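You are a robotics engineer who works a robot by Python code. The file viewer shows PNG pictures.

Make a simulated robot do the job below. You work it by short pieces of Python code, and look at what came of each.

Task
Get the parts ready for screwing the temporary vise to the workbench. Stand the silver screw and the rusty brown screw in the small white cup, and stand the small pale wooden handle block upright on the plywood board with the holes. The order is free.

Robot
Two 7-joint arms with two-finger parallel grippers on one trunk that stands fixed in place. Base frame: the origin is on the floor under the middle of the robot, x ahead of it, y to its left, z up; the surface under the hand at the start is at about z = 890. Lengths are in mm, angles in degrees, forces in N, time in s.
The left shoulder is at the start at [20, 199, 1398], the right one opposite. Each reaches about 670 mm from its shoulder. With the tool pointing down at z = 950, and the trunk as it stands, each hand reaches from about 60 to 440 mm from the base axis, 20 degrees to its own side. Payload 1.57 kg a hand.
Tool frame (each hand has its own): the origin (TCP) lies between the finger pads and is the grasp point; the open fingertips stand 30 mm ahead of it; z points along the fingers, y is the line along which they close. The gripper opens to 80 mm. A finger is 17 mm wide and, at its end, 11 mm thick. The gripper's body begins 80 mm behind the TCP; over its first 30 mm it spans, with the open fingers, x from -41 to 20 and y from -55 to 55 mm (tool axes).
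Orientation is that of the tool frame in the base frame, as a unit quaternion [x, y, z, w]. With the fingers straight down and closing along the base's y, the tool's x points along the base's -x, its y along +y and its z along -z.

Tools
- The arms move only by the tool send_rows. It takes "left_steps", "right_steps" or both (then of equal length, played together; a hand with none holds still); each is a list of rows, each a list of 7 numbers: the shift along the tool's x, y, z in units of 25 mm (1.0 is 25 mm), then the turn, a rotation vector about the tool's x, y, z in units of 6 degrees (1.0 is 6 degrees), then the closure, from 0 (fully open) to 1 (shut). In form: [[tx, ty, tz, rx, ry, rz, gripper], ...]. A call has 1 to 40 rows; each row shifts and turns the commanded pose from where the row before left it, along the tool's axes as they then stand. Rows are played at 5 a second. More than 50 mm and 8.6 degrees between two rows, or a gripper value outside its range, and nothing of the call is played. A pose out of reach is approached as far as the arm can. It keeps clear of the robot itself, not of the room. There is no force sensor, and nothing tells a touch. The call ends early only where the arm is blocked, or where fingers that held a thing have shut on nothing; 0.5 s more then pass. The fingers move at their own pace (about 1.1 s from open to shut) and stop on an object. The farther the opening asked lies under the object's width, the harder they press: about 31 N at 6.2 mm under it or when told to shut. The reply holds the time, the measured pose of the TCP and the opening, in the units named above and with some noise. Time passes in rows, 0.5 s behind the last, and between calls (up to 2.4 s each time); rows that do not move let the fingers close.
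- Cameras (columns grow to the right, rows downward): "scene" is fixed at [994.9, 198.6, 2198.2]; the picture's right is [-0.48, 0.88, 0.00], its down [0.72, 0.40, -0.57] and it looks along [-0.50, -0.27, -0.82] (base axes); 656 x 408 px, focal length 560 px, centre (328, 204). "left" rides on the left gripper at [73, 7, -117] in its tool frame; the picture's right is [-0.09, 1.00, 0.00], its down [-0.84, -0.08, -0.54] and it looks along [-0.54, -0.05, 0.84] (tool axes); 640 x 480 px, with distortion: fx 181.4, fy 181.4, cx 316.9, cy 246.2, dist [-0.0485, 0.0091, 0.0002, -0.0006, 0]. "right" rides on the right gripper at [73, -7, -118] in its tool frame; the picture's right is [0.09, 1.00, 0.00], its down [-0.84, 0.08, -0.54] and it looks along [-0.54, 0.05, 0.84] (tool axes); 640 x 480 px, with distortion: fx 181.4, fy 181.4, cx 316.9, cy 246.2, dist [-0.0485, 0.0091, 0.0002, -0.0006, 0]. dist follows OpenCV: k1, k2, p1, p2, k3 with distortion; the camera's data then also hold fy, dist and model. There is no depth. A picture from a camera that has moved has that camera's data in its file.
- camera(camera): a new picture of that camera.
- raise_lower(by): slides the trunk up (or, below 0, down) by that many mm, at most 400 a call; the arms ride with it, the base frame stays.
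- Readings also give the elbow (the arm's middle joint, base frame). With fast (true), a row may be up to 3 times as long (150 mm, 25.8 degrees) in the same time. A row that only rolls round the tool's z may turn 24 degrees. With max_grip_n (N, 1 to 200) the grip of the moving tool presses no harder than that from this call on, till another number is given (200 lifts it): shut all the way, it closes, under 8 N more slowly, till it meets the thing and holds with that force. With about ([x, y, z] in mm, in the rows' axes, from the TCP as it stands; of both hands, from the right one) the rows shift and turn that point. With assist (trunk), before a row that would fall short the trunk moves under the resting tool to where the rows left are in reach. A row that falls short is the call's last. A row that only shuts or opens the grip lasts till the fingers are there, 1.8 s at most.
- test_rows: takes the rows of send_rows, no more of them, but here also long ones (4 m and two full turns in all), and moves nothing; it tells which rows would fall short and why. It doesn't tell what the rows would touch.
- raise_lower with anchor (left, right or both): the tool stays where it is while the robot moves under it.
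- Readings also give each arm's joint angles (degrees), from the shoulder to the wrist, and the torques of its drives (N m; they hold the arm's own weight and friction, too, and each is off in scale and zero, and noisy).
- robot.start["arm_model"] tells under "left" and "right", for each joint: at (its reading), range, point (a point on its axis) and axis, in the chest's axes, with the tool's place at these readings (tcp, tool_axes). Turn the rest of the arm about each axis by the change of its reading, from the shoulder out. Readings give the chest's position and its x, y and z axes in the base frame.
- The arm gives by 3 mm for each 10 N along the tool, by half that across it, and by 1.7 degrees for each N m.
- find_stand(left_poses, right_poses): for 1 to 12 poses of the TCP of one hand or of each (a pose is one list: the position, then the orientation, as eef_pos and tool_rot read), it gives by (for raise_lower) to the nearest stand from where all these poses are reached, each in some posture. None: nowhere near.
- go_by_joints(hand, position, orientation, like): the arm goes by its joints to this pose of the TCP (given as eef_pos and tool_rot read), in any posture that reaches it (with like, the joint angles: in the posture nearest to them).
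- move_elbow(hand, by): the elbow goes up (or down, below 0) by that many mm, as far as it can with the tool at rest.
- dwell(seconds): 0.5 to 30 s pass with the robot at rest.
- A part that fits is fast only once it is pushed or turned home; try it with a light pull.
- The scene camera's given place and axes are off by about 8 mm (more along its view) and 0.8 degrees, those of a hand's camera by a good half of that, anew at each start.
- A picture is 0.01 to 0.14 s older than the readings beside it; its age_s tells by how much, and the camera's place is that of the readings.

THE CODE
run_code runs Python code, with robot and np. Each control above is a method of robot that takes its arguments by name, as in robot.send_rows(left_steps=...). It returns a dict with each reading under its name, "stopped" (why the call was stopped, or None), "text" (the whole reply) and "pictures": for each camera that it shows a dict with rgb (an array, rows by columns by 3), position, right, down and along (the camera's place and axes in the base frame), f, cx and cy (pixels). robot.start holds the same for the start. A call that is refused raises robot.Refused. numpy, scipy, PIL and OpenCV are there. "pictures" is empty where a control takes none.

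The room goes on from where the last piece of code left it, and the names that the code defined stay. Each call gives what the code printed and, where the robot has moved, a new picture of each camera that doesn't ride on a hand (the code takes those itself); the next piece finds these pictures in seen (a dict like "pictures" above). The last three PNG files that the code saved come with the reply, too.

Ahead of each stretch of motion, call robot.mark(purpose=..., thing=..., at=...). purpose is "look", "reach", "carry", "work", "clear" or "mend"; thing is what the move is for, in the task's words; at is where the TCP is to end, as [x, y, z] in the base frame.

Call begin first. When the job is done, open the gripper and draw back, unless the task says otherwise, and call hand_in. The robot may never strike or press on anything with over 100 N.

Request:
begin()

```text
The code runs in /workdir/runs/start0.
t: 0.0
left_eef_pos: [325.6, 124.6, 1255.2]
left_tool_rot: [0.0, 1.0, 0.0, 0.0]
left_grip_width: 80.0
left_joint angles: [90.2, 35.2, -74.4, 105.0, 94.4, -105.1, 70.4]
left_joint torques: [10.41, -0.01, 4.86, -0.35, -0.04, -0.01, 0.0]
left_elbow: [231.2, 315.7, 1405.9]
right_eef_pos: [351.7, -199.0, 1158.4]
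right_tool_rot: [0.0, 1.0, 0.0, 0.0]
right_grip_width: 80.0
right_joint angles: [65.4, 45.1, -63.2, 101.7, -105.3, 101.7, -129.0]
right_joint torques: [8.28, 1.47, 3.83, 1.03, -0.03, -0.01, -0.09]
right_elbow: [191.8, -352.2, 1331.3]
trunk travel left (down, up): [-773.0, 467.0]
chest position: [0.3, -0.0, 1398.3]
chest axes: [[1.0, -0.0002, 0.0], [0.0002, 1.0, 0.0], [0.0, 0.0, 1.0]]
at 0 s; pictures: scene
```

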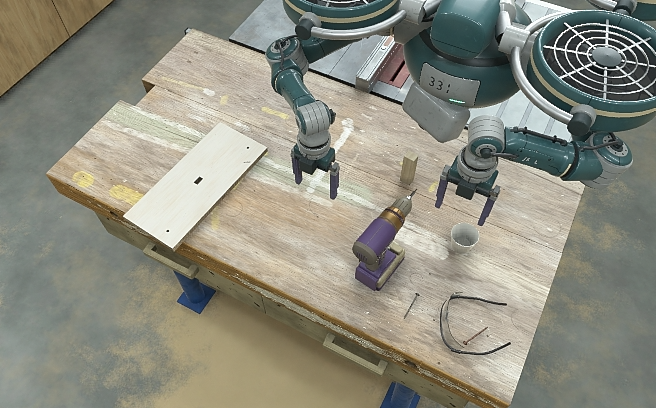

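```python
from PIL import Image
import cv2
print(robot.start.keys())
print(robot.start['arm_model'])
P={}
for c in ['scene','left','right']:
    r=robot.camera(camera=c)
    P[c]=r['pictures'][c]
    print({k:v for k,v in P[c].items() if k!='rgb'})
Image.fromarray(P['scene']['rgb']).resize((1968,1224),Image.LANCZOS).save('s.png')
Image.fromarray(P['left']['rgb']).resize((1280,960),Image.LANCZOS).save('l.png')
Image.fromarray(P['right']['rgb']).resize((1280,960),Image.LANCZOS).save('r.png')
print(r['text'])
```

```text
dict_keys(['stopped', 'text', 't', 'left_eef_pos', 'left_tool_rot', 'left_grip_width', 'left_joint angles', 'left_joint torques', 'left_elbow', 'right_eef_pos', 'right_tool_rot', 'right_grip_width', 'right_joint angles', 'right_joint torques', 'right_elbow', 'trunk travel left (down, up)', 'chest position', 'chest axes', 'pictures', 'arm_model'])
{'left': {'at': [90.23, 35.2, -74.42, 104.98, 94.37, -105.11, 70.43], 'range': [[-66.0, 170.0], [-23.0, 147.0], [-147.0, 147.0], [2.0, 144.0], [-164.0, 164.0], [-115.0, 115.0], [-172.0, 172.0]], 'point': [[20.0, 137.8, 0.0], [20.0, 198.9, 0.0], [78.6, 240.3, 0.2], [230.0, 316.2, 7.9], [277.3, 261.2, 28.2], [326.0, 124.7, 67.4], [326.0, 124.7, 12.4]], 'axis': [[0.0, -1.0, 0.0], [-0.0041, 0.0, 1.0], [-0.8171, -0.5765, -0.0033], [0.1588, -0.2195, -0.9626], [-0.3242, 0.9093, -0.2608], [-0.9419, -0.3358, 0.0003], [0.0002, 0.0003, 1.0]], 'slides': [False, False, False, False, False, False, False], 'tcp': [325.9, 124.6, -142.6], 'tool_axes': [[-1.0, -0.0008, 0.0002], [-0.0008, 1.0, -0.0003], [-0.0002, -0.0003, -1.0]]}, 'right': {'at': [65.39, 45.08, -63.23, 101.72, -105.29, 101.72, -128.97], 'range': [[-66.0, 170.0], [-23.0, 147.0], [-147.0, 147.0], [2.0, 144.0], [-164.0, 164.0], [-115.0, 115.0], [-172.0, 172.0]], 'point':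 [[20.0, -137.8, 0.0], [20.0, -198.9, 0.0], [66.1, -249.8, -21.1], [193.5, -351.8, -66.5], [257.6, -312.8, -58.9], [350.1, -198.5, -28.5], [350.1, -198.5, -83.5]], 'axis': [[0.0, -1.0, 0.0], [-0.4164, 0.0, -0.9092], [0.642, -0.7081, -0.2941], [0.0819, -0.318, 0.9445], [0.616, 0.7612, 0.2029], [-0.7773, 0.6291, 0.0], [-0.0001, -0.0002, -1.0]], 'slides': [False, False, False, False, False, False, False], 'tcp': [350.1, -198.6, -238.5], 'tool_axes': [[-1.0, 0.0003, 0.0001], [0.0003, 1.0, -0.0002], [-0.0001, -0.0002, -1.0]]}}
{'position': array([ 994.9,  198.6, 2198.2]), 'right': array([-0.4795,  0.8775,  0.    ]), 'down': array([ 0.7239,  0.3956, -0.5652]), 'along': array([-0.4959, -0.271 , -0.825 ]), 'f': 560.5, 'cx': 328.0, 'cy': 204.0, 'age_s': 0.114}
{'position': array([ 252.5,  131. , 1373.3]), 'right': array([ 9.180e-02,  9.958e-01, -7.000e-04]), 'down': array([ 0.8369, -0.0769,  0.542 ]), 'along': array([ 0.5396, -0.0503, -0.8404]), 'f': 181.4, 'cx': 316.9, 'cy': 246.2, 'fy': 181.4, 'dist': array([-0.0485,  0.0091,  0.0002, -0.0006,  0.    ]), 'model': 'radial', 'age_s': 0.12}
{'position': array([ 276.2, -204.2, 1276.9]), 'right': array([-0.0925,  0.9957, -0.0011]), 'down': array([0.8364, 0.0783, 0.5426]), 'along': array([ 0.5403,  0.0493, -0.84  ]), 'f': 181.4, 'cx': 316.9, 'cy': 246.2, 'fy': 181.4, 'dist': array([-0.0485,  0.0091,  0.0002, -0.0006,  0.    ]), 'model': 'radial', 'age_s': 0.111}
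taken
at 0 s; pictures: s.png, l.png, r.png
```

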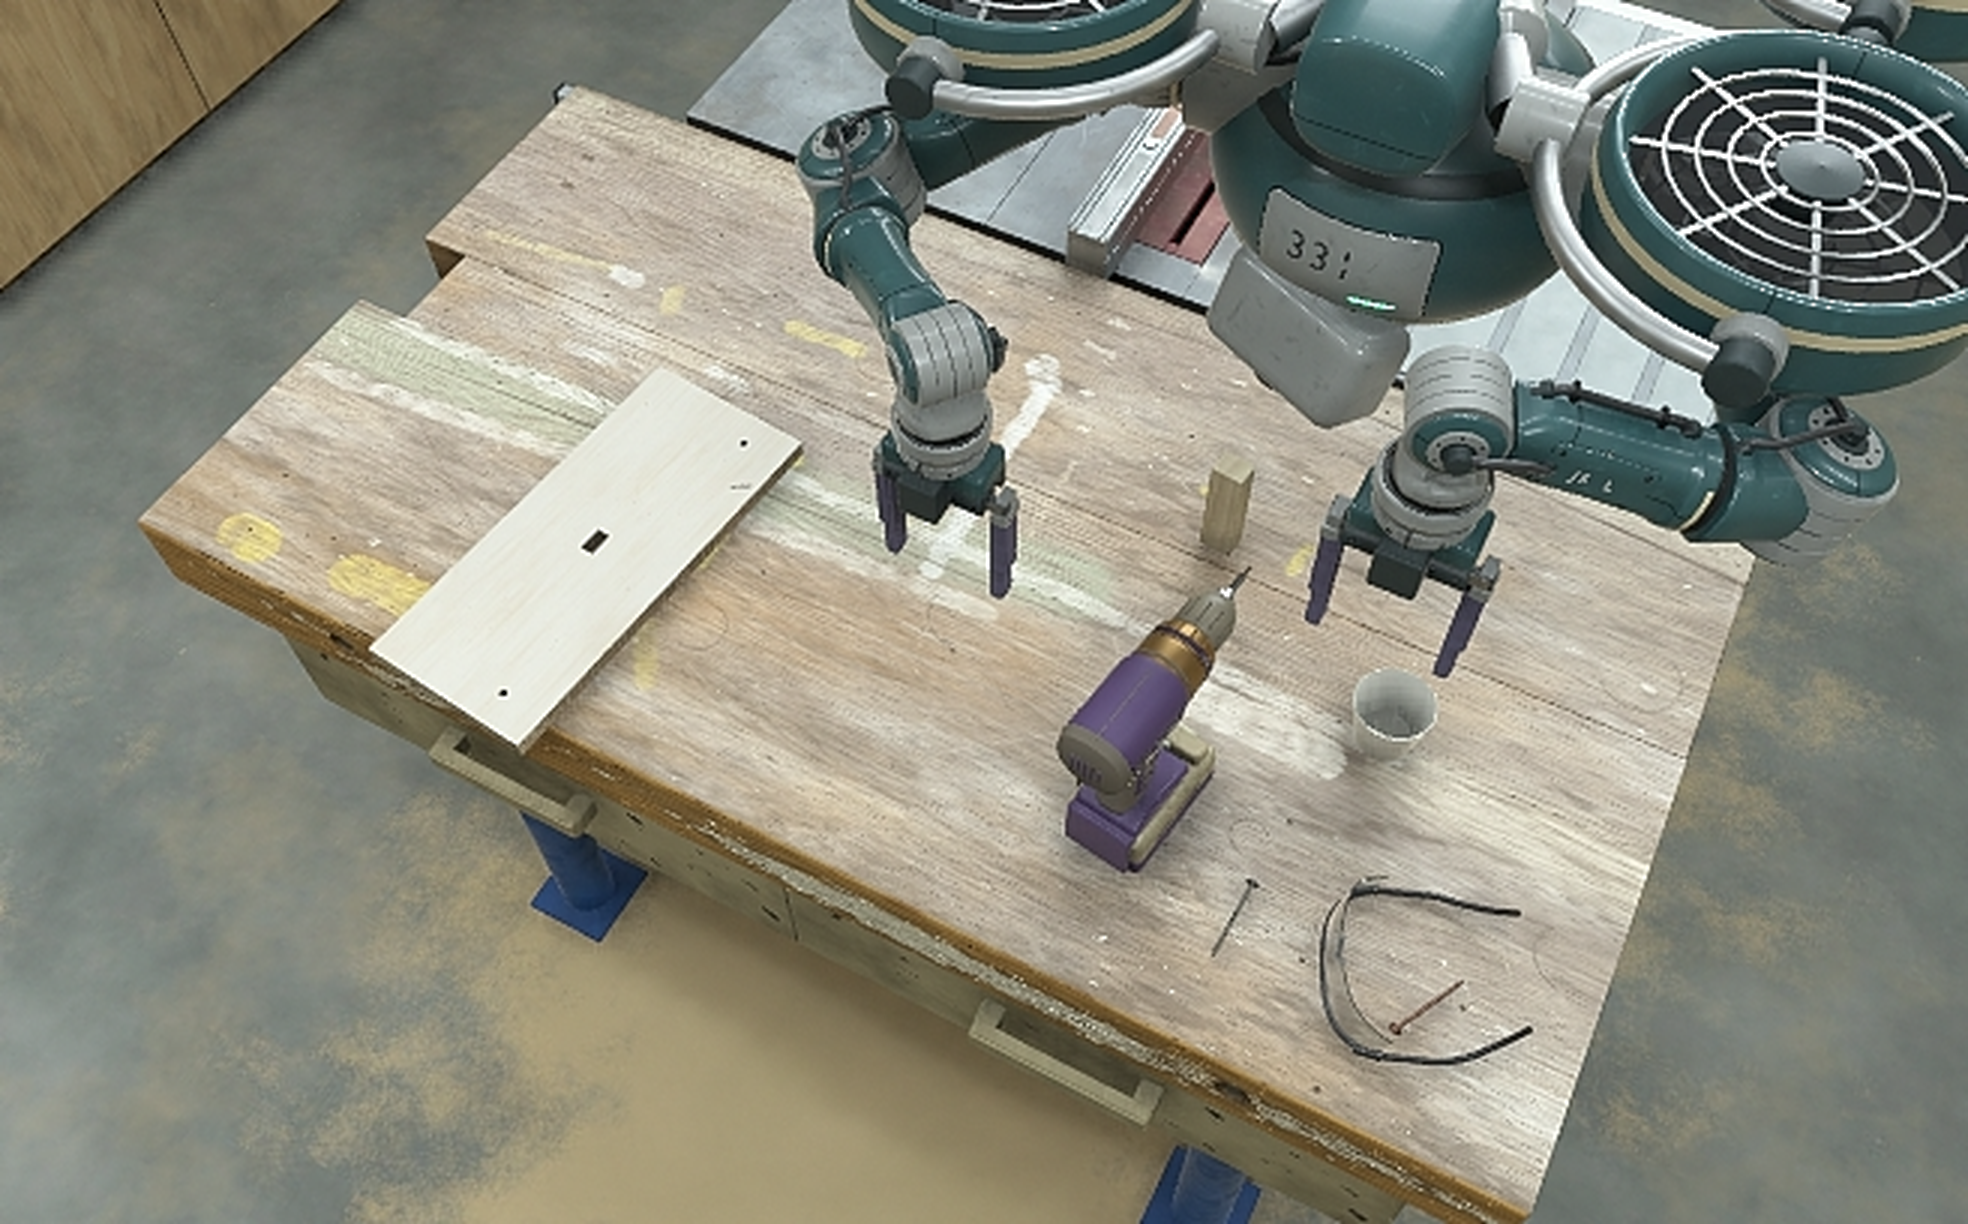

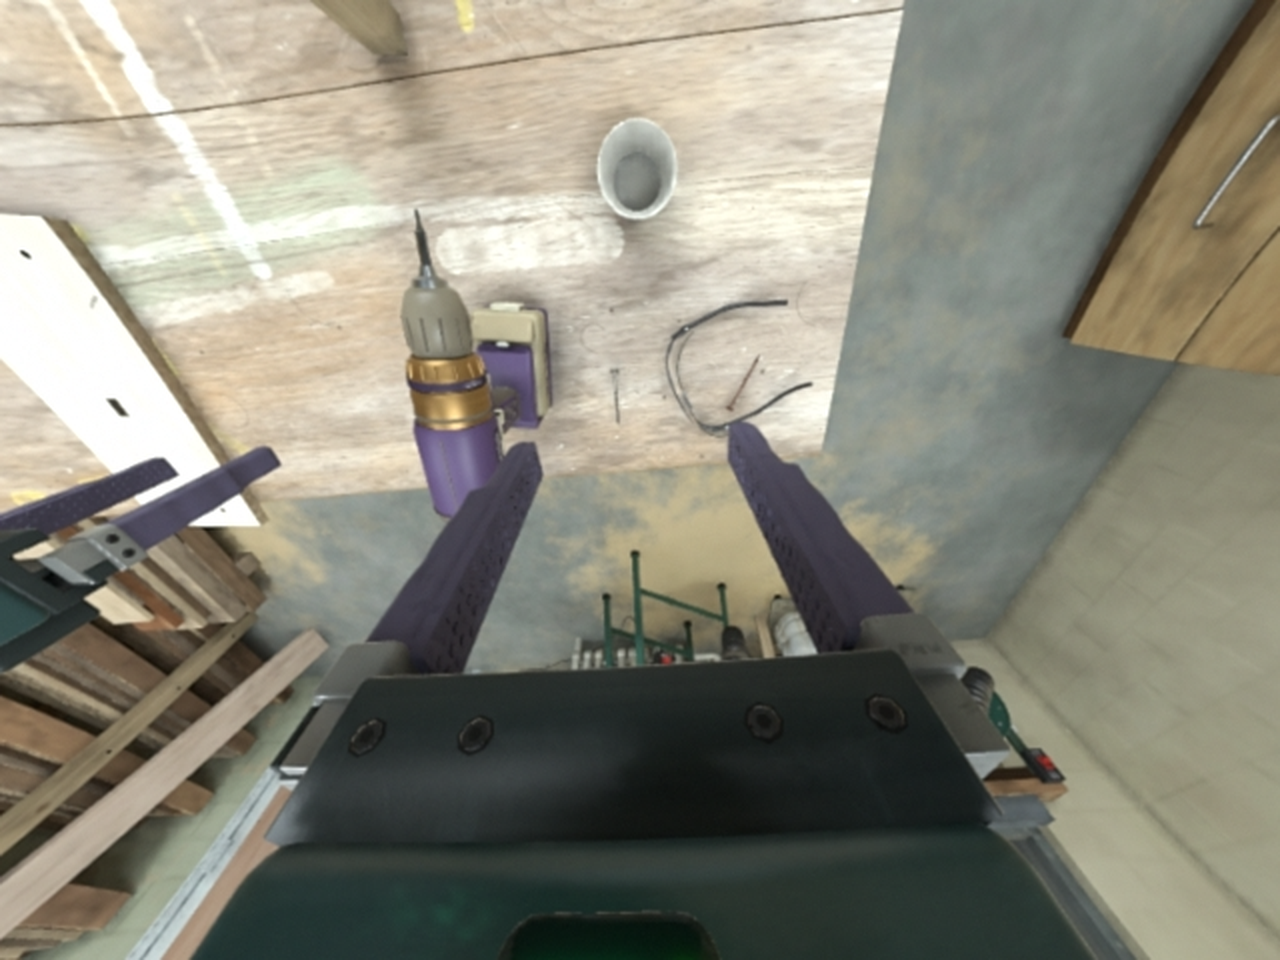

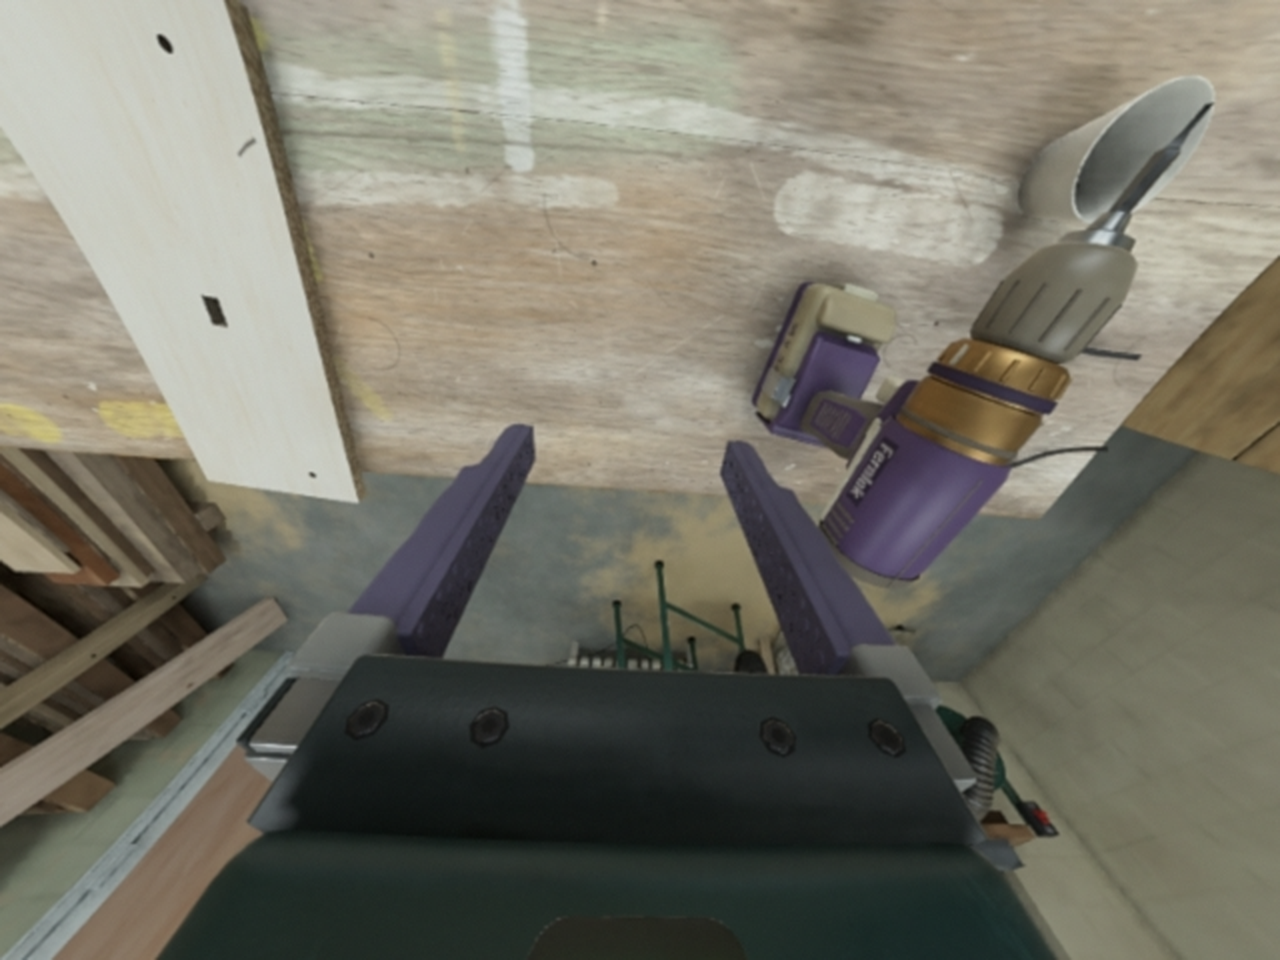

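```python
from scipy.spatial.transform import Rotation as R, Slerp
from PIL import ImageDraw
def ray(p,u,v):
    if 'dist' in p:
        K=np.array([[p['f'],0,p['cx']],[0,p['fy'],p['cy']],[0,0,1]])
        x,y=cv2.undistortPointsIter(np.array([[[u,v]]],float),K,np.array(p['dist']),None,None,(3,100,1e-9))[0,0]
    else:
        x,y=(u-p['cx'])/p['f'],(v-p['cy'])/p['f']
    d=np.array(p['right'])*x+np.array(p['down'])*y+np.array(p['along'])
    return np.array(p['position'],float),d/np.linalg.norm(d)
def onz(p,u,v,z):
    o,d=ray(p,u,v); return o+d*(z-o[2])/d[2]
def proj(p,X):
    d=np.array(X,float)-p['position']
    x,y,z=d@p['right'],d@p['down'],d@p['along']
    x/=z;y/=z
    if 'dist' in p:
        k1,k2,p1,p2,k3=p['dist'];r2=x*x+y*y
        s=1+k1*r2+k2*r2*r2+k3*r2**3
        x,y=x*s+2*p1*x*y+p2*(r2+2*x*x),y*s+p1*(r2+2*y*y)+2*p2*x*y
    return np.array([p['cx']+p['f']*x,p['cy']+p.get('fy',p['f'])*y]).T
def tri(*obs):
    A=np.zeros((3,3));b=np.zeros(3);rs=[]
    for p,u,v in obs:
        o,d=ray(p,u,v);M=np.eye(3)-np.outer(d,d);A+=M;b+=M@o;rs.append((o,M))
    X=np.linalg.solve(A,b)
    return X.round(1),[round(float(np.linalg.norm(M@(X-o))),1) for o,M in rs]
def crop(p,box,s,name,grid=10):
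    im=p['rgb'] if isinstance(p,dict) else p
    x0,y0,x1,y1=box
    I=Image.fromarray(im).crop(box).resize(((x1-x0)*s,(y1-y0)*s),Image.BICUBIC)
    d=ImageDraw.Draw(I)
    for x in range(-(-x0//grid)*grid,x1,grid):
        X=(x-x0+.5)*s;d.line([X,0,X,8],fill='red');d.text((X+2,8),str(x),fill='red')
    for y in range(-(-y0//grid)*grid,y1,grid):
        Y=(y-y0+.5)*s;d.line([0,Y,8,Y],fill='red');d.text((10,Y-4),str(y),fill='red')
    I.save(name)
def avg(c,n=6):
    ps=[robot.camera(camera=c)['pictures'][c] for i in range(n)]
    p=dict(ps[-1]);p['rgb']=np.mean([q['rgb'] for q in ps],0).round().astype(np.uint8)
    for k in ['position','right','down','along']: p[k]=np.mean([q[k] for q in ps],0)
    return p
S0=avg('scene');L0=avg('left');R0=avg('right')
crop(S0,(390,210,530,370),7,'a.png')
crop(L0,(280,50,420,230),6,'b.png')
crop(S0,(380,135,450,205),12,'c.png')
print(robot.camera(camera='left')['text'])
```

```text
taken
at 0 s; pictures: a.png, b.png, c.png
```

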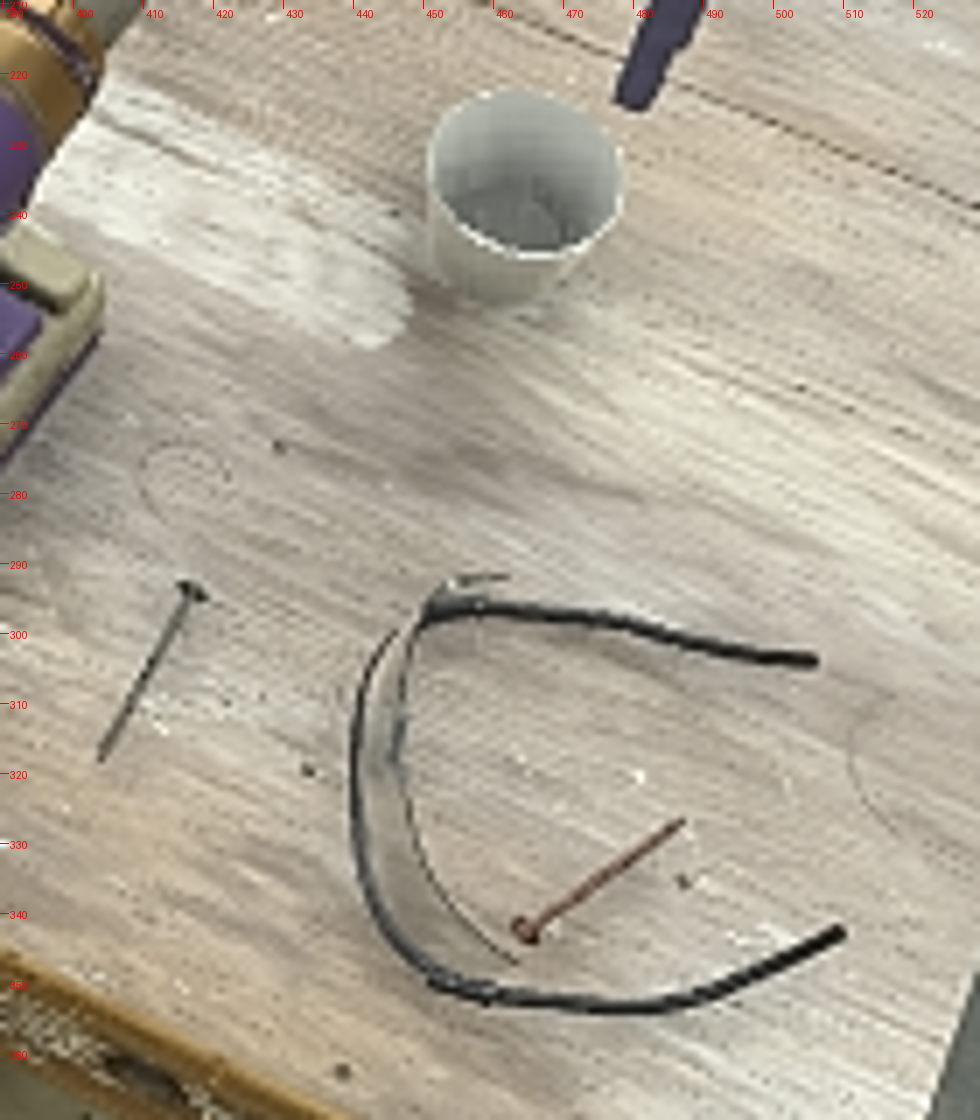

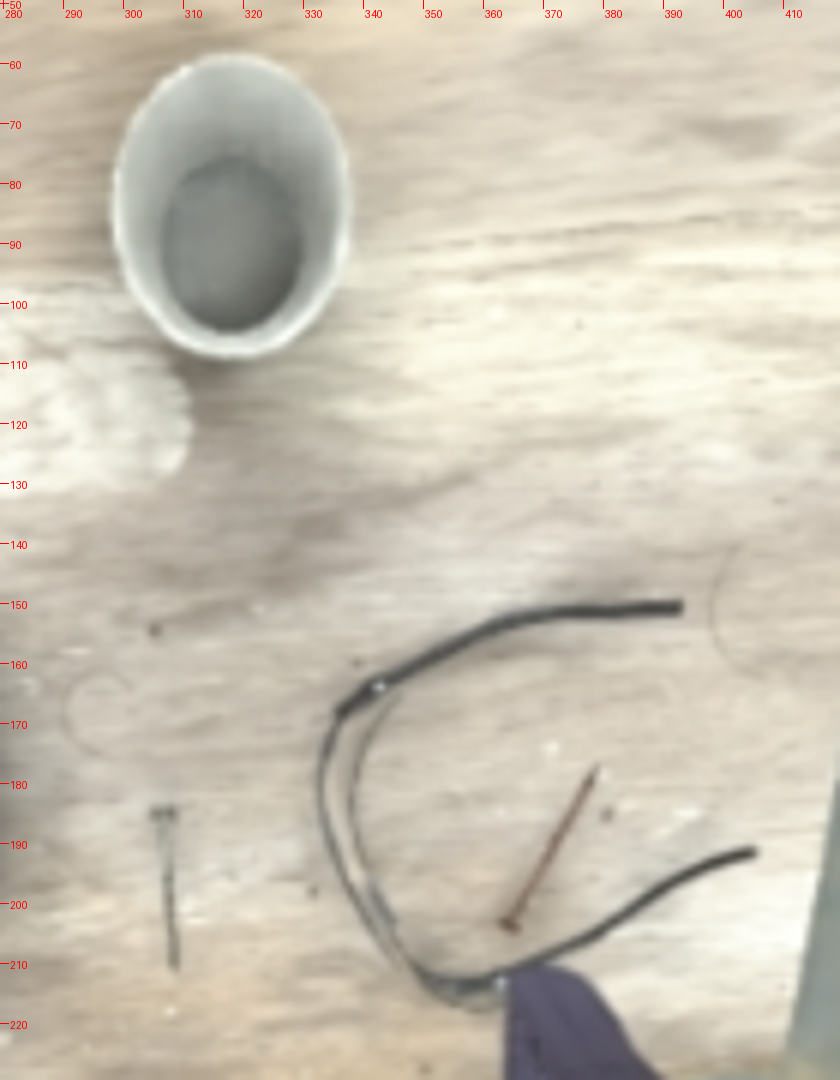

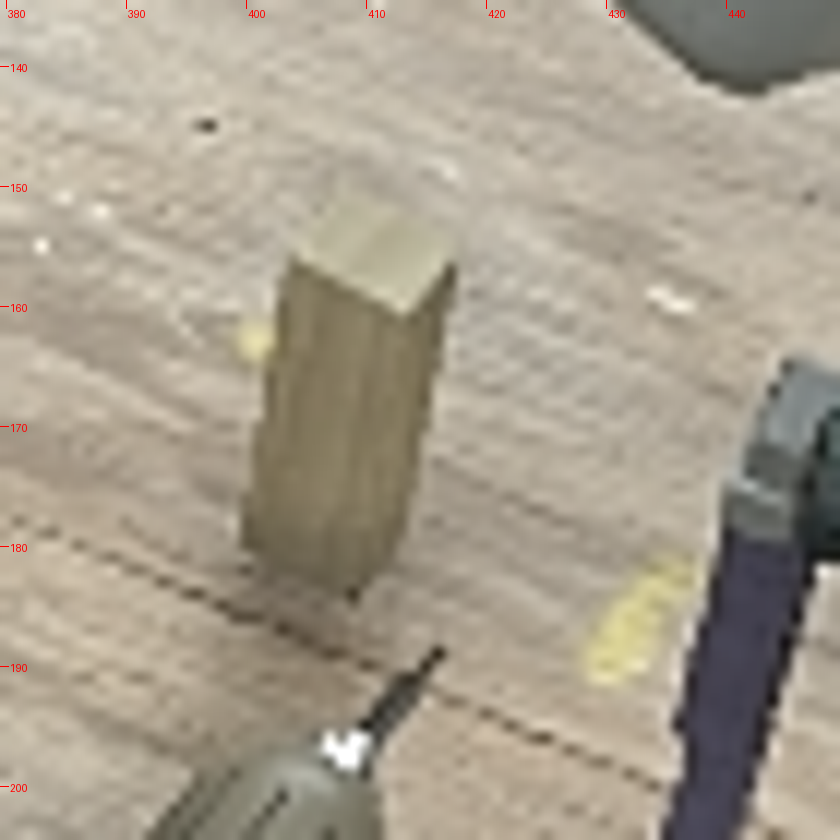

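```python
F={'A':((429.3,273.2),(305.3,154.5)),'B':((433.5,319.7),(331.7,198)),'C':((487.2,335.5),(380.5,185.3)),'D':((481,320.4),(371.3,174)),'E':((438.5,362.5),(350.3,227.5)),
'sh':((417,294),(306.8,184.8)),'st':((403.7,318.3),(308.5,211)),'rh':((464.5,342.5),(364.3,203.5)),'rt':((487.3,326.7),(379,177)),
'g1':((506,303.8),(393,150.5)),'g2':((510,342.5),(405.5,191.2)),'cup':((464.6,234.2),(318.2,85.5)),'hinge1':((458,295.8),(342.7,163.8)),'hinge2':((459,351.3),(363,213)),
'bit':((416.3,188.5),(208,104.5))}
for k,(a,b) in F.items():
    print(k,tri((S0,*a),(L0,*b)),onz(S0,*a,890).round(1),onz(L0,*b,890).round(1))
print(tri((R0,468,161.5),(L0,305.3,154.5)))
print('hole1',tri((R0,82,21.5),(L0,12,127),(S0,247.6,147.3)))
print('hole2',tri((R0,107,155),(L0,58.3,203.3),(S0,198.3,180.3)))
print('hole3',tri((R0,156,237),(S0,167.5,230.7)))
crop(S0,(110,110,280,260),6,'a.png')
crop(L0,(0,0,280,280),4,'b.png')
crop(R0,(0,0,320,280),4,'c.png')
```

```text
A (array([294.4, 104.7, 927.6]), [3.7, 3.7]) [273.8 105.7 890. ] [298.   98.5 890. ]
B (array([401.7, 160.4, 917.9]), [5.4, 5.4]) [388.2 165.  890. ] [411.4 156.4 890. ]
C (array([379.1, 286.1, 915.7]), [8.1, 8.1]) [363.4 295.7 890. ] [388.2 286.3 890. ]
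D (array([349.9, 260.4, 917. ]), [7.5, 7.5]) [333.5 269.  890. ] [357.6 260.2 890. ]
E (array([492.9, 210.2, 913.4]), [6.6, 6.6]) [482.5 217.  890. ] [505.9 207.3 890. ]
sh (array([361.4, 100. , 925.8]), [3.9, 3.9]) [343.8 101.3 890. ] [370.2  93.4 890. ]
st (array([432. ,  96.2, 917.4]), [4.5, 4.5]) [420.2  98.7 890. ] [442.9  89.3 890. ]
rh (array([422.2, 245.4, 920.1]), [7.0, 7.0]) [406.6 253.5 890. ] [434.8 245.6 890. ]
rt (array([358.3, 279.4, 917.2]), [7.3, 7.3]) [341.7 288.2 890. ] [366.6 280.6 890. ]
g1 (array([297.6, 296.6, 947.3]), [8.3, 8.3]) [261. 309. 890.] [306.9 309.5 890. ]
g2 (array([387.5, 335.7, 950.2]), [8.1, 8.1]) [353.8 350.1 890. ] [409.4 355.4 890. ]
cup (array([187.1, 143.6, 992.7]), [4.6, 4.6]) [117.5 143.8 890. ] [170.2 141.2 890. ]
hinge1 (array([320.3, 189.2, 928.7]), [5.8, 5.8]) [298.4 194.8 890. ] [327.2 188.  890. ]
hinge2 (array([448.4, 242.4, 920.6]), [6.3, 6.3]) [433.6 249.7 890. ] [462.8 243.2 890. ]
bit (array([ 212.7,   10.3, 1125.2]), [2.5, 2.5]) [ 38.9 -33.7 890. ] [177.3 -99.1 890. ]
(array([296. ,  98.7, 895. ]), [1.5, 1.5])
hole1 (array([ 176.3, -519. ,  930.9]), [4.0, 4.7, 6.2])
hole2 (array([ 338.7, -577.4,  928.4]), [1.8, 2.8, 2.5])
hole3 (array([ 510.8, -553.6,  926.6]), [0.7, 0.7])
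at 0 s; pictures: a.png, b.png, c.png
```

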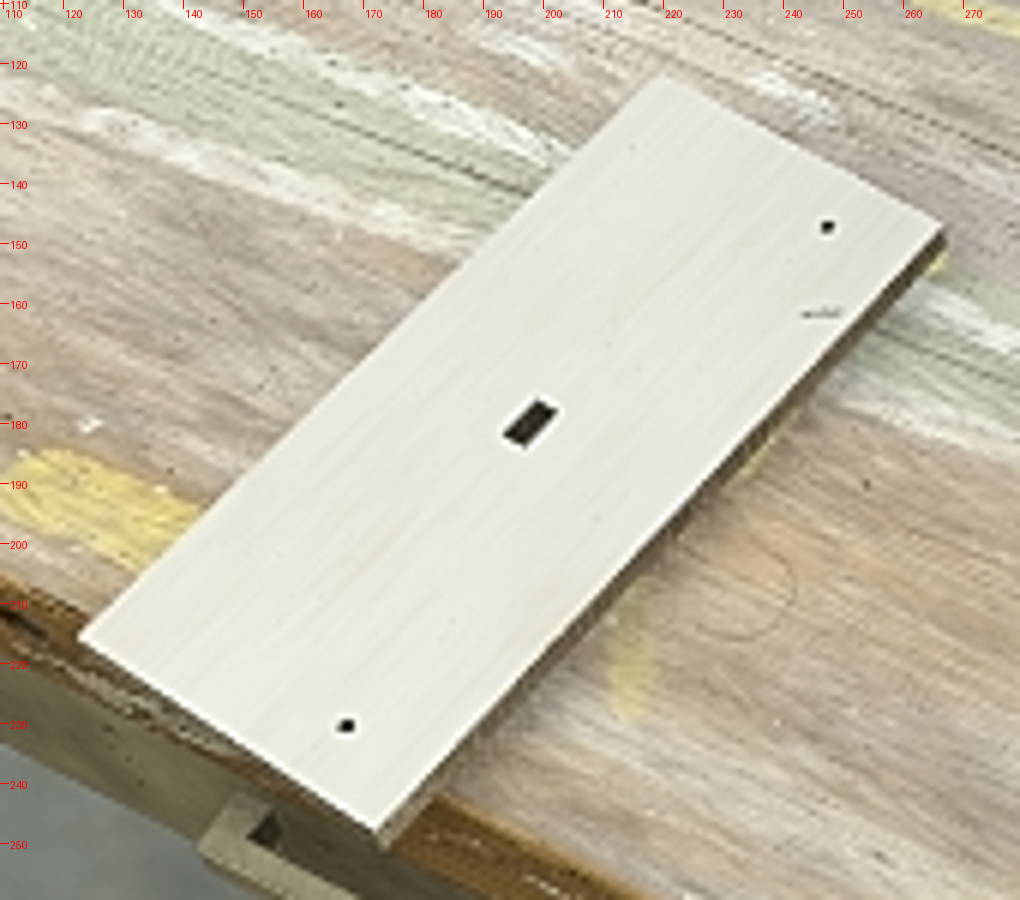

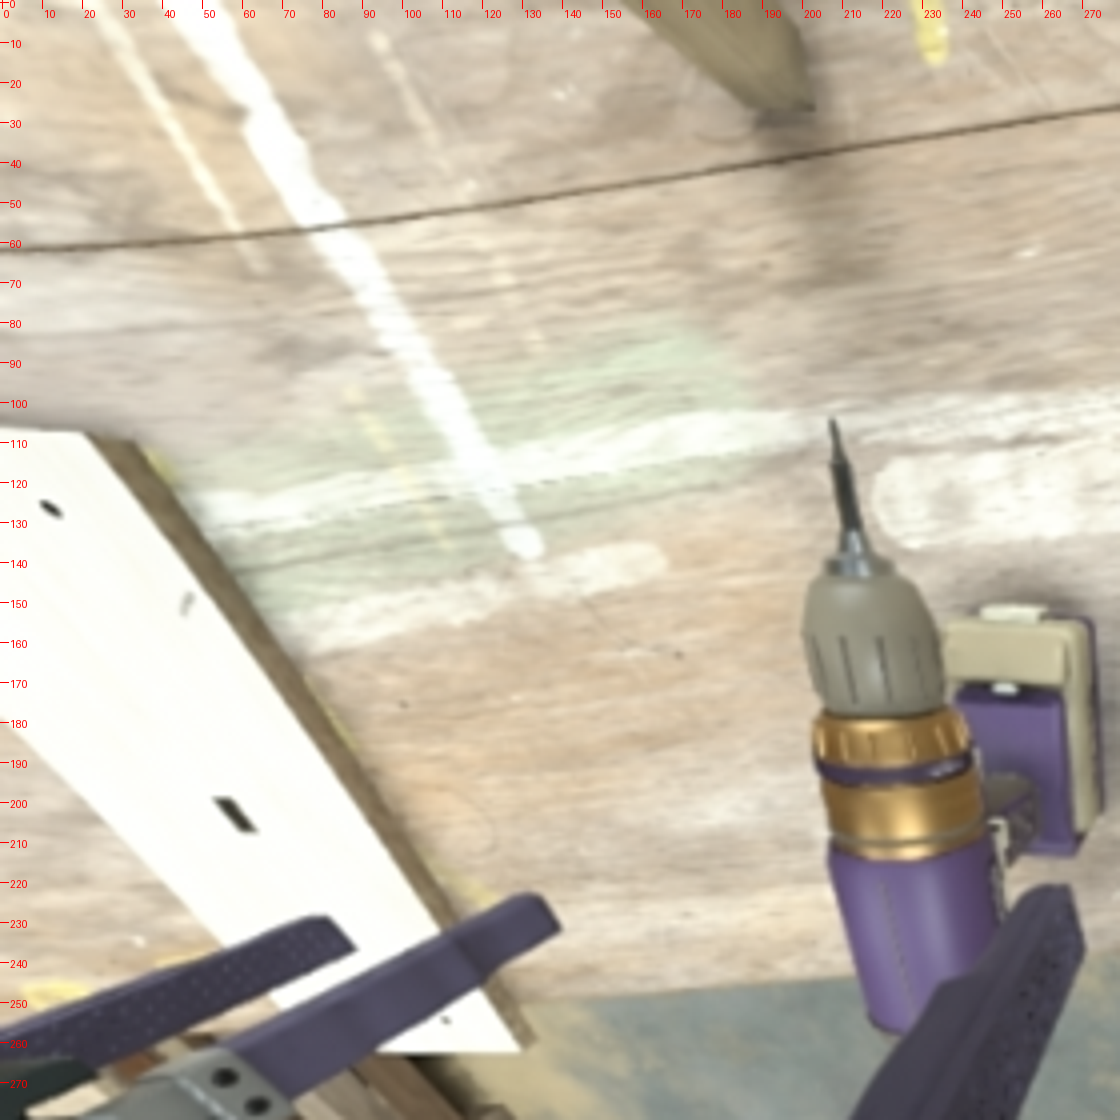

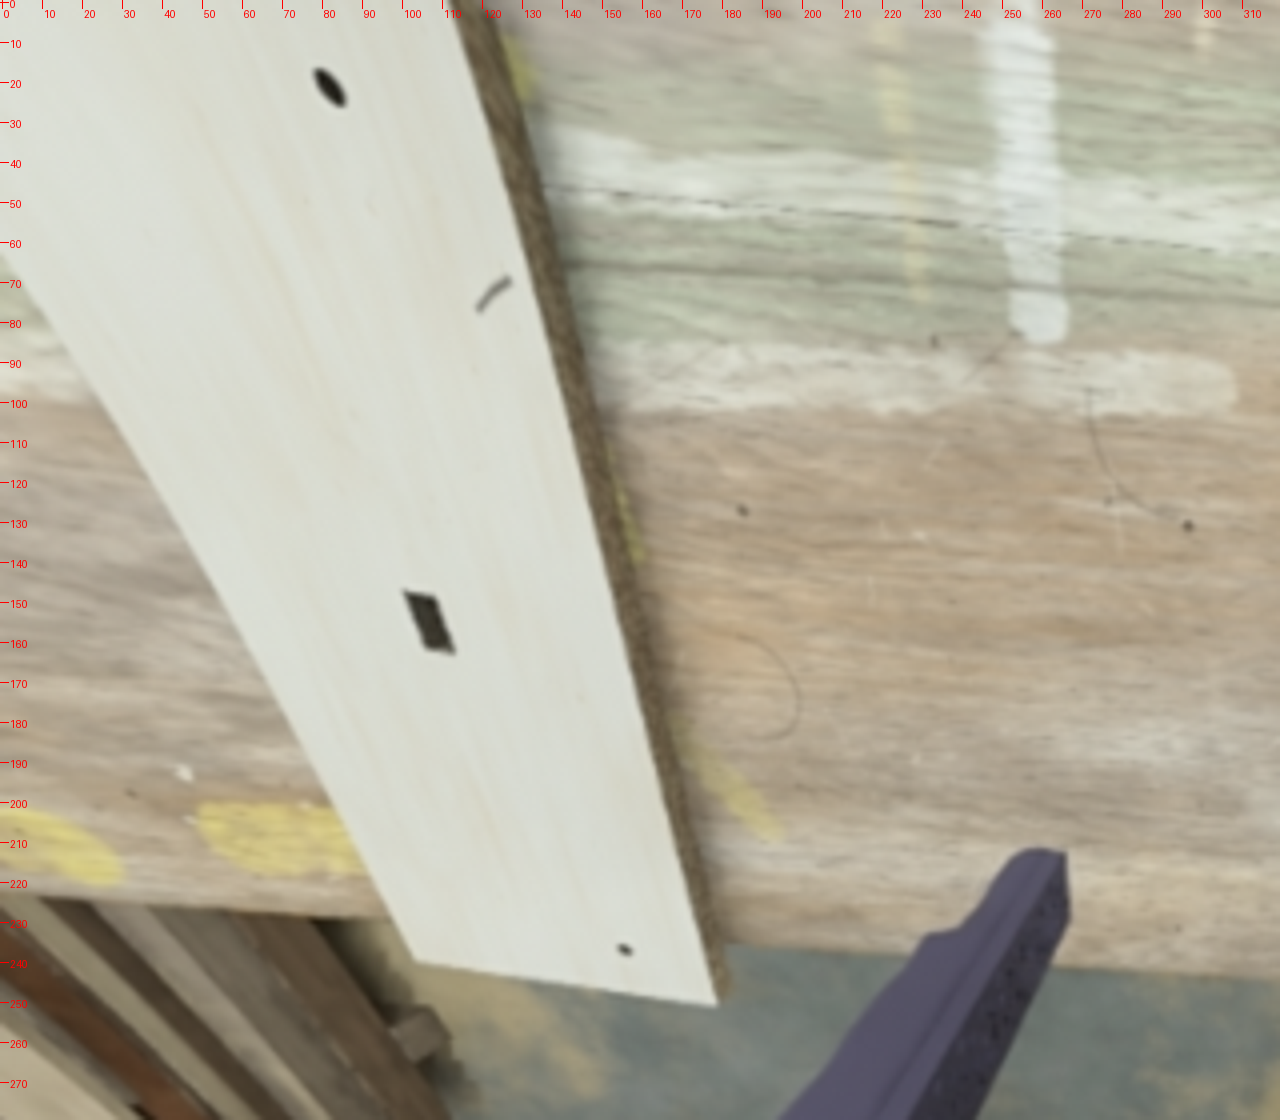

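```python
def rd(r,h): return np.array(r[h+'_eef_pos'],float),R.from_quat(r[h+'_tool_rot'])
print(robot.camera(camera='left').keys())
for h,p in (('left',L0),('right',R0)):
    t,q=rd(robot.start,h)
    print(t,q.as_quat())
    for sy in(-1,1):
        for sx in (-1,1):
            X=t+q.apply([8.5*sx,40*sy,30]);print(h,sx,sy,proj(p,X).round(1),proj(S0,X).round(1))
crop(L0,(235,195,405,275),8,'a.png')
crop(R0,(225,195,405,275),8,'b.png')
crop(S0,(280,150,510,240),7,'c.png')
```

```text
dict_keys(['stopped', 'text', 'taken', 'pictures'])
[ 325.6  124.6 1255.2] [0. 1. 0. 0.]
left -1 -1 [276.  237.3] [432.6 216.8]
left 1 -1 [272.  220.9] [435.8 210.8]
left -1 1 [361.4 230.4] [469.2 232.6]
left 1 1 [362.1 213.2] [472.1 226.4]
[ 351.7 -199.  1158.4] [0. 1. 0. 0.]
right -1 -1 [271.5 232.2] [294.1 192.1]
right 1 -1 [270.7 215.3] [297.7 187. ]
right -1 1 [356.2 239.1] [323.9 205.6]
right 1 1 [360.1 222.9] [327.4 200.3]
at 0 s; pictures: a.png, b.png, c.png
```

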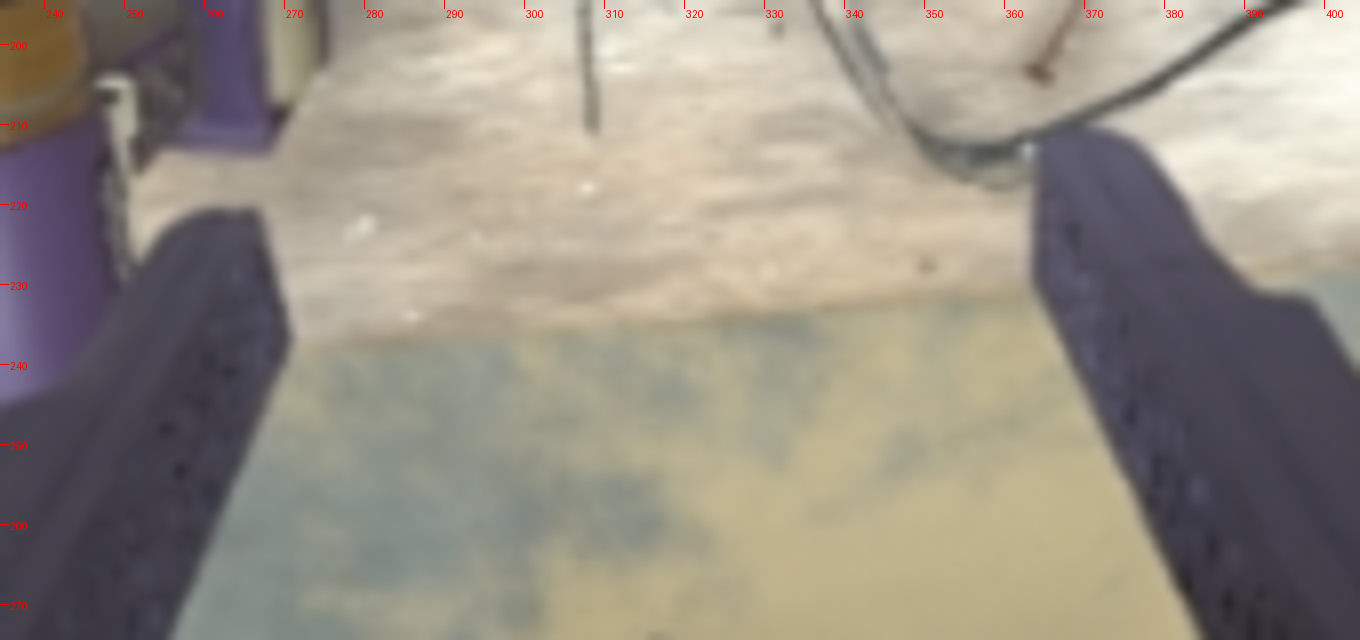

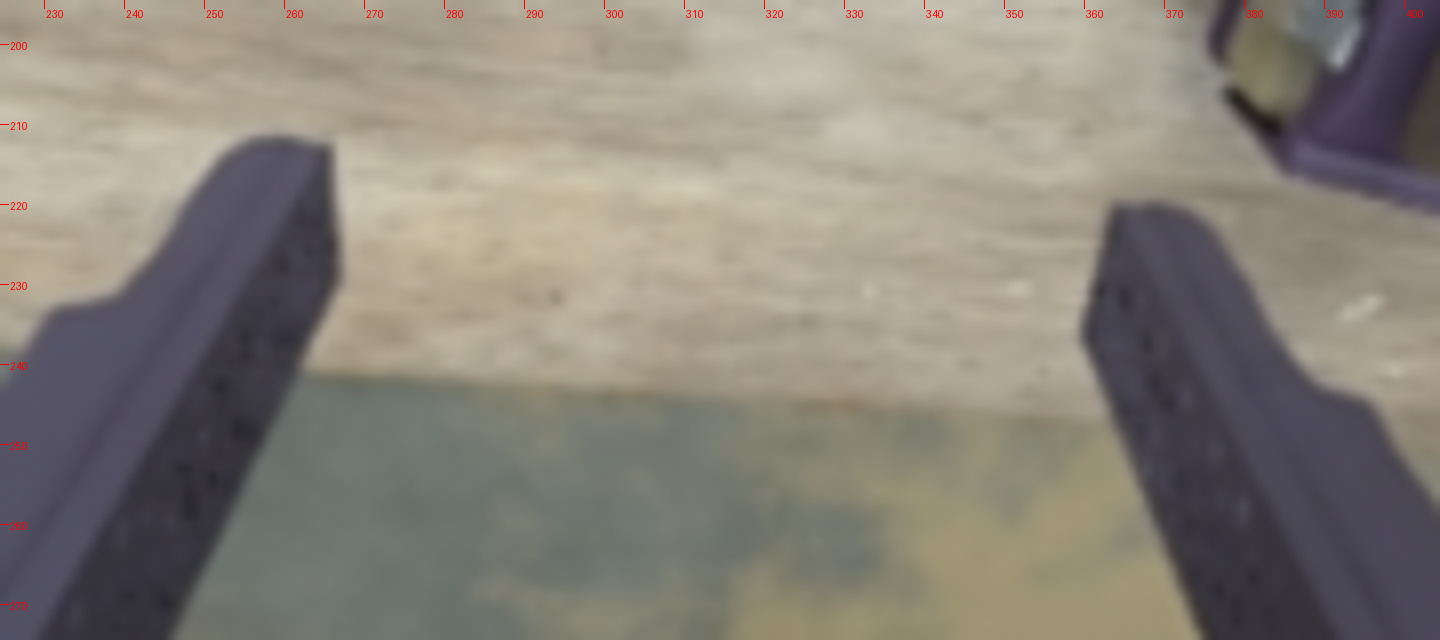

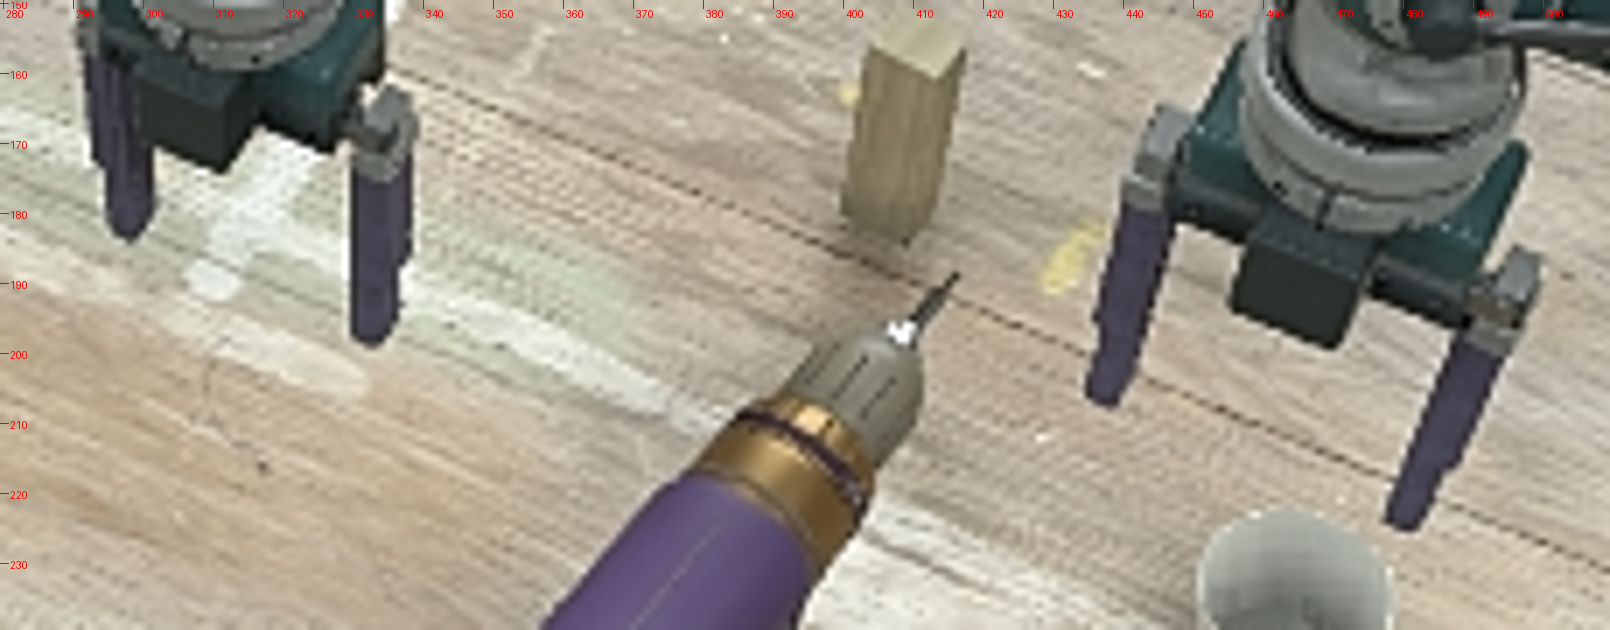

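```python
from scipy.optimize import least_squares
def corr(p,d):
    M=np.array([p['right'],p['down'],p['along']]).T
    U,_,Vt=np.linalg.svd(M);M=U@Vt
    q=dict(p);q['position']=np.array(p['position'])+M@d[:3]
    M2=M@R.from_rotvec(np.radians(d[3:])).as_matrix()
    q['right'],q['down'],q['along']=M2.T
    return q
# nominal mounts
MNT={}
for h,p in(('left',L0),('right',R0)):
    print(p['position'],p['right'],p['down'],p['along'])
    s=1 if h=='left' else -1
    al=np.array([-0.54,-0.05*s,0.8402]);al/=np.linalg.norm(al)
    ri=np.array([-0.0922*s,0.9957,0]);ri-=al*(ri@al);ri/=np.linalg.norm(ri)
    MNT[h]=(np.array([73.3,6.7*s,-117.5]),np.array([ri,np.cross(al,ri),al]).T)
def toolof(p,h):
    M=np.array([p['right'],p['down'],p['along']]).T
    q=R.from_matrix(M@MNT[h][1].T);return np.array(p['position'])-q.apply(MNT[h][0]),q
print(toolof(L0,'left')[0],toolof(R0,'right')[0])
V={'S0':('scene',S0),'L0':('left',L0),'R0':('right',R0)}
OBS={ # name: (plane, {view:uv})
'A':('t',{'S0':(429.3,273.2),'L0':(305.3,154.5),'R0':(468,161.5)}),
'B':('t',{'S0':(433.5,319.7),'L0':(331.7,198)}),
'C':('t',{'S0':(487.2,335.5),'L0':(380.5,185.3)}),
'D':('t',{'S0':(481,320.4),'L0':(371.3,174)}),
'E':('t',{'S0':(438.5,362.5),'L0':(350.3,227.5)}),
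'F':('t',{'S0':(317.2,216.2),'L0':(169.2,163),'R0':(296.5,130.8)}),
'G':('t',{'S0':(253.9,190.1),'L0':(100.2,175.4),'R0':(185,127)}),
'H':('t',{'S0':(124.5,180),'L0':(34,234.6),'R0':(45.5,192.5)}),
'I':('t',{'S0':(428.5,211.8),'L0':(256.3,62.3)}),
'J':('t',{'L0':(279.8,222.6),'R0':(394.8,232.8),'S0':(367,312)}),
'h1':('b',{'R0':(82,21.2),'L0':(12.2,126.5),'S0':(247.4,147.1)}),
'h2':('b',{'R0':(106.8,155),'L0':(58.2,203),'S0':(197.8,179.9)}),
'h3':('b',{'R0':(155.6,236.6),'L0':(110.8,254.3),'S0':(167.2,230.3)}),
'c1':('b',{'R0':(178.8,250.6),'L0':(130,262.3),'S0':(171.7,248.2)}),
'c2':('b',{'R0':(103.3,239.2),'S0':(122.3,215.4)}),
'c3':('b',{'L0':(20,107.3),'S0':(266.5,147.2)}),
'bit':(None,{'S0':(416.3,188.5),'L0':(207.4,104),'R0':(606,51)}),
}
FING=[('L0','L0',-1,-1,(271,237)),('L0','L0',1,-1,(267,220.5)),('L0','L0',-1,1,(363.5,229.7)),('L0','L0',1,1,(364,211.5)),
('R0','R0',-1,-1,(267.3,229.5)),('R0','R0',1,-1,(266,212.3)),('R0','R0',-1,1,(359.5,236.5)),('R0','R0',1,1,(363.5,220)),
('S0','L0',-1,-1,(438.7,207.7)),('S0','L0',-1,1,(477.3,224)),('S0','R0',-1,-1,(298.3,184)),('S0','R0',-1,1,(329.5,198)),
('L0','R0',1,-1,(81,228.5)),('L0','R0',-1,-1,(88.5,236.5))]
def BA(verbose=True):
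    names=list(OBS)
    X0=[tri(*[(V[v][1],*uv) for v,uv in OBS[n][1].items()])[0] for n in names]
    hv=[v for v in V if V[v][0]!='scene']
    x0=np.r_[np.zeros(18),893,912,8.5,43,30,np.zeros(6*len(hv)),np.ravel(X0)]
    n0=23+6*len(hv)
    def cams(x):
        D={'scene':x[:6],'left':x[6:12],'right':x[12:18]}
        B={v:(corr(p,x[23+6*hv.index(v):29+6*hv.index(v)]) if v in hv else p) for v,(c,p) in V.items()}
        return D,B,{v:corr(B[v],D[c]) for v,(c,p) in V.items()}
    def res(x,lab=None):
        D,B,C=cams(x)
        r=[x[:6]/[6,6,10,.6,.6,.6],x[6:18]/np.tile([3,3,4,.35,.35,.35],2),[(x[18]-890)/8,(x[20]-8.5)/.5,(x[21]-42)/3,(x[22]-30)/1.5],x[23:n0]/np.tile([.5,.5,.5,.08,.08,.08],len(hv))]
        for i,n in enumerate(names):
            X=x[n0+3*i:n0+3+3*i];pl,o=OBS[n]
            if pl: r.append([(X[2]-x[18 if pl=='t' else 19])/.3])
            for v,uv in o.items():
                e=proj(C[v],X)-uv;r.append(e/.4)
                if lab is not None and abs(e).max()>.8: lab.append((n,v,e.round(1)))
        for v,w,sx,sy,uv in FING:
            t,q=toolof(B[w],V[w][0]);e=proj(C[v],t+q.apply([sx*x[20],sy*x[21],x[22]]))-uv;r.append(e/.6)
            if lab is not None and abs(e).max()>.8: lab.append((v,w,sx,sy,e.round(1)))
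        return np.concatenate(r)
    s=least_squares(res,x0,loss='soft_l1',f_scale=2);x=s.x;lab=[];res(x,lab)
    sd=np.sqrt(np.diag(np.linalg.inv(s.jac.T@s.jac)))
    D,B,C=cams(x)
    PT={n:x[n0+3*i:n0+3+3*i] for i,n in enumerate(names)}
    if verbose:
        print({k:v.round(2) for k,v in D.items()},x[18:23].round(1),sd[18:23].round(1));print(lab)
        for i,n in enumerate(names):
            if not n.startswith('_'): print(n,PT[n].round(1),sd[n0+3*i:n0+3+3*i].round(1))
    return D,C,PT,x[18],x[19]
D,C,PT,ZT,ZB=BA()
for k,(a,b) in F.items():
    print(k,tri((C['S0'],*a),(C['L0'],*b)))
```

```text
[ 252.5  131.  1373.3] [ 9.180e-02  9.958e-01 -7.000e-04] [ 0.8369 -0.0769  0.542 ] [ 0.5396 -0.0503 -0.8404]
[ 276.2 -204.2 1276.9] [-0.0925  0.9957 -0.0011] [0.8364 0.0783 0.5426] [ 0.5403  0.0493 -0.84  ]
[ 325.74840228  124.25438869 1255.77043652] [ 349.54633209 -197.60059241 1159.42322192]
{'scene': array([-4.89,  0.63, 13.14, -0.67, -0.26,  0.62]), 'left': array([0.6 , 1.12, 7.44, 0.12, 0.15, 0.02]), 'right': array([ 1.69,  0.76,  7.96, -0.05,  0.01,  0.4 ])} [890.7 907.5   8.1  40.9  28.6] [2.  2.1 0.2 0.3 1.5]
[]
A [301.3 100.7 890.7] [1.1 1.  2. ]
B [413.  157.9 890.7] [1.3 1.2 2. ]
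C [390.  286.3 890.7] [1.4 1.4 2. ]
D [360.1 260.4 890.7] [1.4 1.4 2. ]
E [505.9 208.3 890.7] [1.5 1.3 2. ]
F [ 284.  -237.6  890.7] [1.  1.1 2. ]
G [ 291.7 -438.1  890.7] [1.2 1.7 2. ]
H [ 436.  -786.6  890.7] [1.9 3.2 2. ]
I [127.7  25.9 890.7] [1.4 1.1 2. ]
J [471.8   4.9 890.6] [1.2 1.  2. ]
h1 [ 178.7 -530.6  907.6] [1.5 2.3 2.2]
h2 [ 345.3 -590.2  907.6] [1.5 2.3 2.2]
h3 [ 520.3 -564.7  907.6] [1.6 2.2 2.2]
c1 [ 557.7 -521.   907.5] [1.7 2.  2.2]
c2 [ 539.1 -701.8  907.5] [1.9 2.8 2.2]
c3 [ 150.8 -480.8  907.5] [1.5 2.3 2.2]
bit [2.1330e+02 3.0000e-01 1.0917e+03] [0.7 0.7 1.7]
A (array([301.2, 100.5, 891.1]), [0.2, 0.2])
B (array([413. , 157.9, 890.6]), [0.1, 0.1])
C (array([390. , 286.3, 890.8]), [0.2, 0.2])
D (array([360. , 260.5, 889.9]), [0.1, 0.1])
E (array([505.9, 208.3, 891. ]), [0.1, 0.1])
sh (array([371.3,  95.9, 895.1]), [0.2, 0.2])
st (array([444. ,  92.1, 890.8]), [0.2, 0.2])
rh (array([434. , 244.7, 896. ]), [0.2, 0.2])
rt (array([368.7, 279.8, 891.4]), [0.6, 0.6])
g1 (array([306.5, 297.6, 921.1]), [0.1, 0.1])
g2 (array([398.7, 336.1, 929. ]), [0.5, 0.5])
cup (array([184.4, 141.2, 945.1]), [0.2, 0.2])
hinge1 (array([328.9, 187.9, 897.3]), [0.3, 0.3])
hinge2 (array([460.7, 241.3, 897.5]), [0.7, 0.7])
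bit (array([2.1380e+02, 4.0000e-01, 1.0912e+03]), [0.2, 0.2])
at 0 s; pictures: none, as the robot has not moved
```

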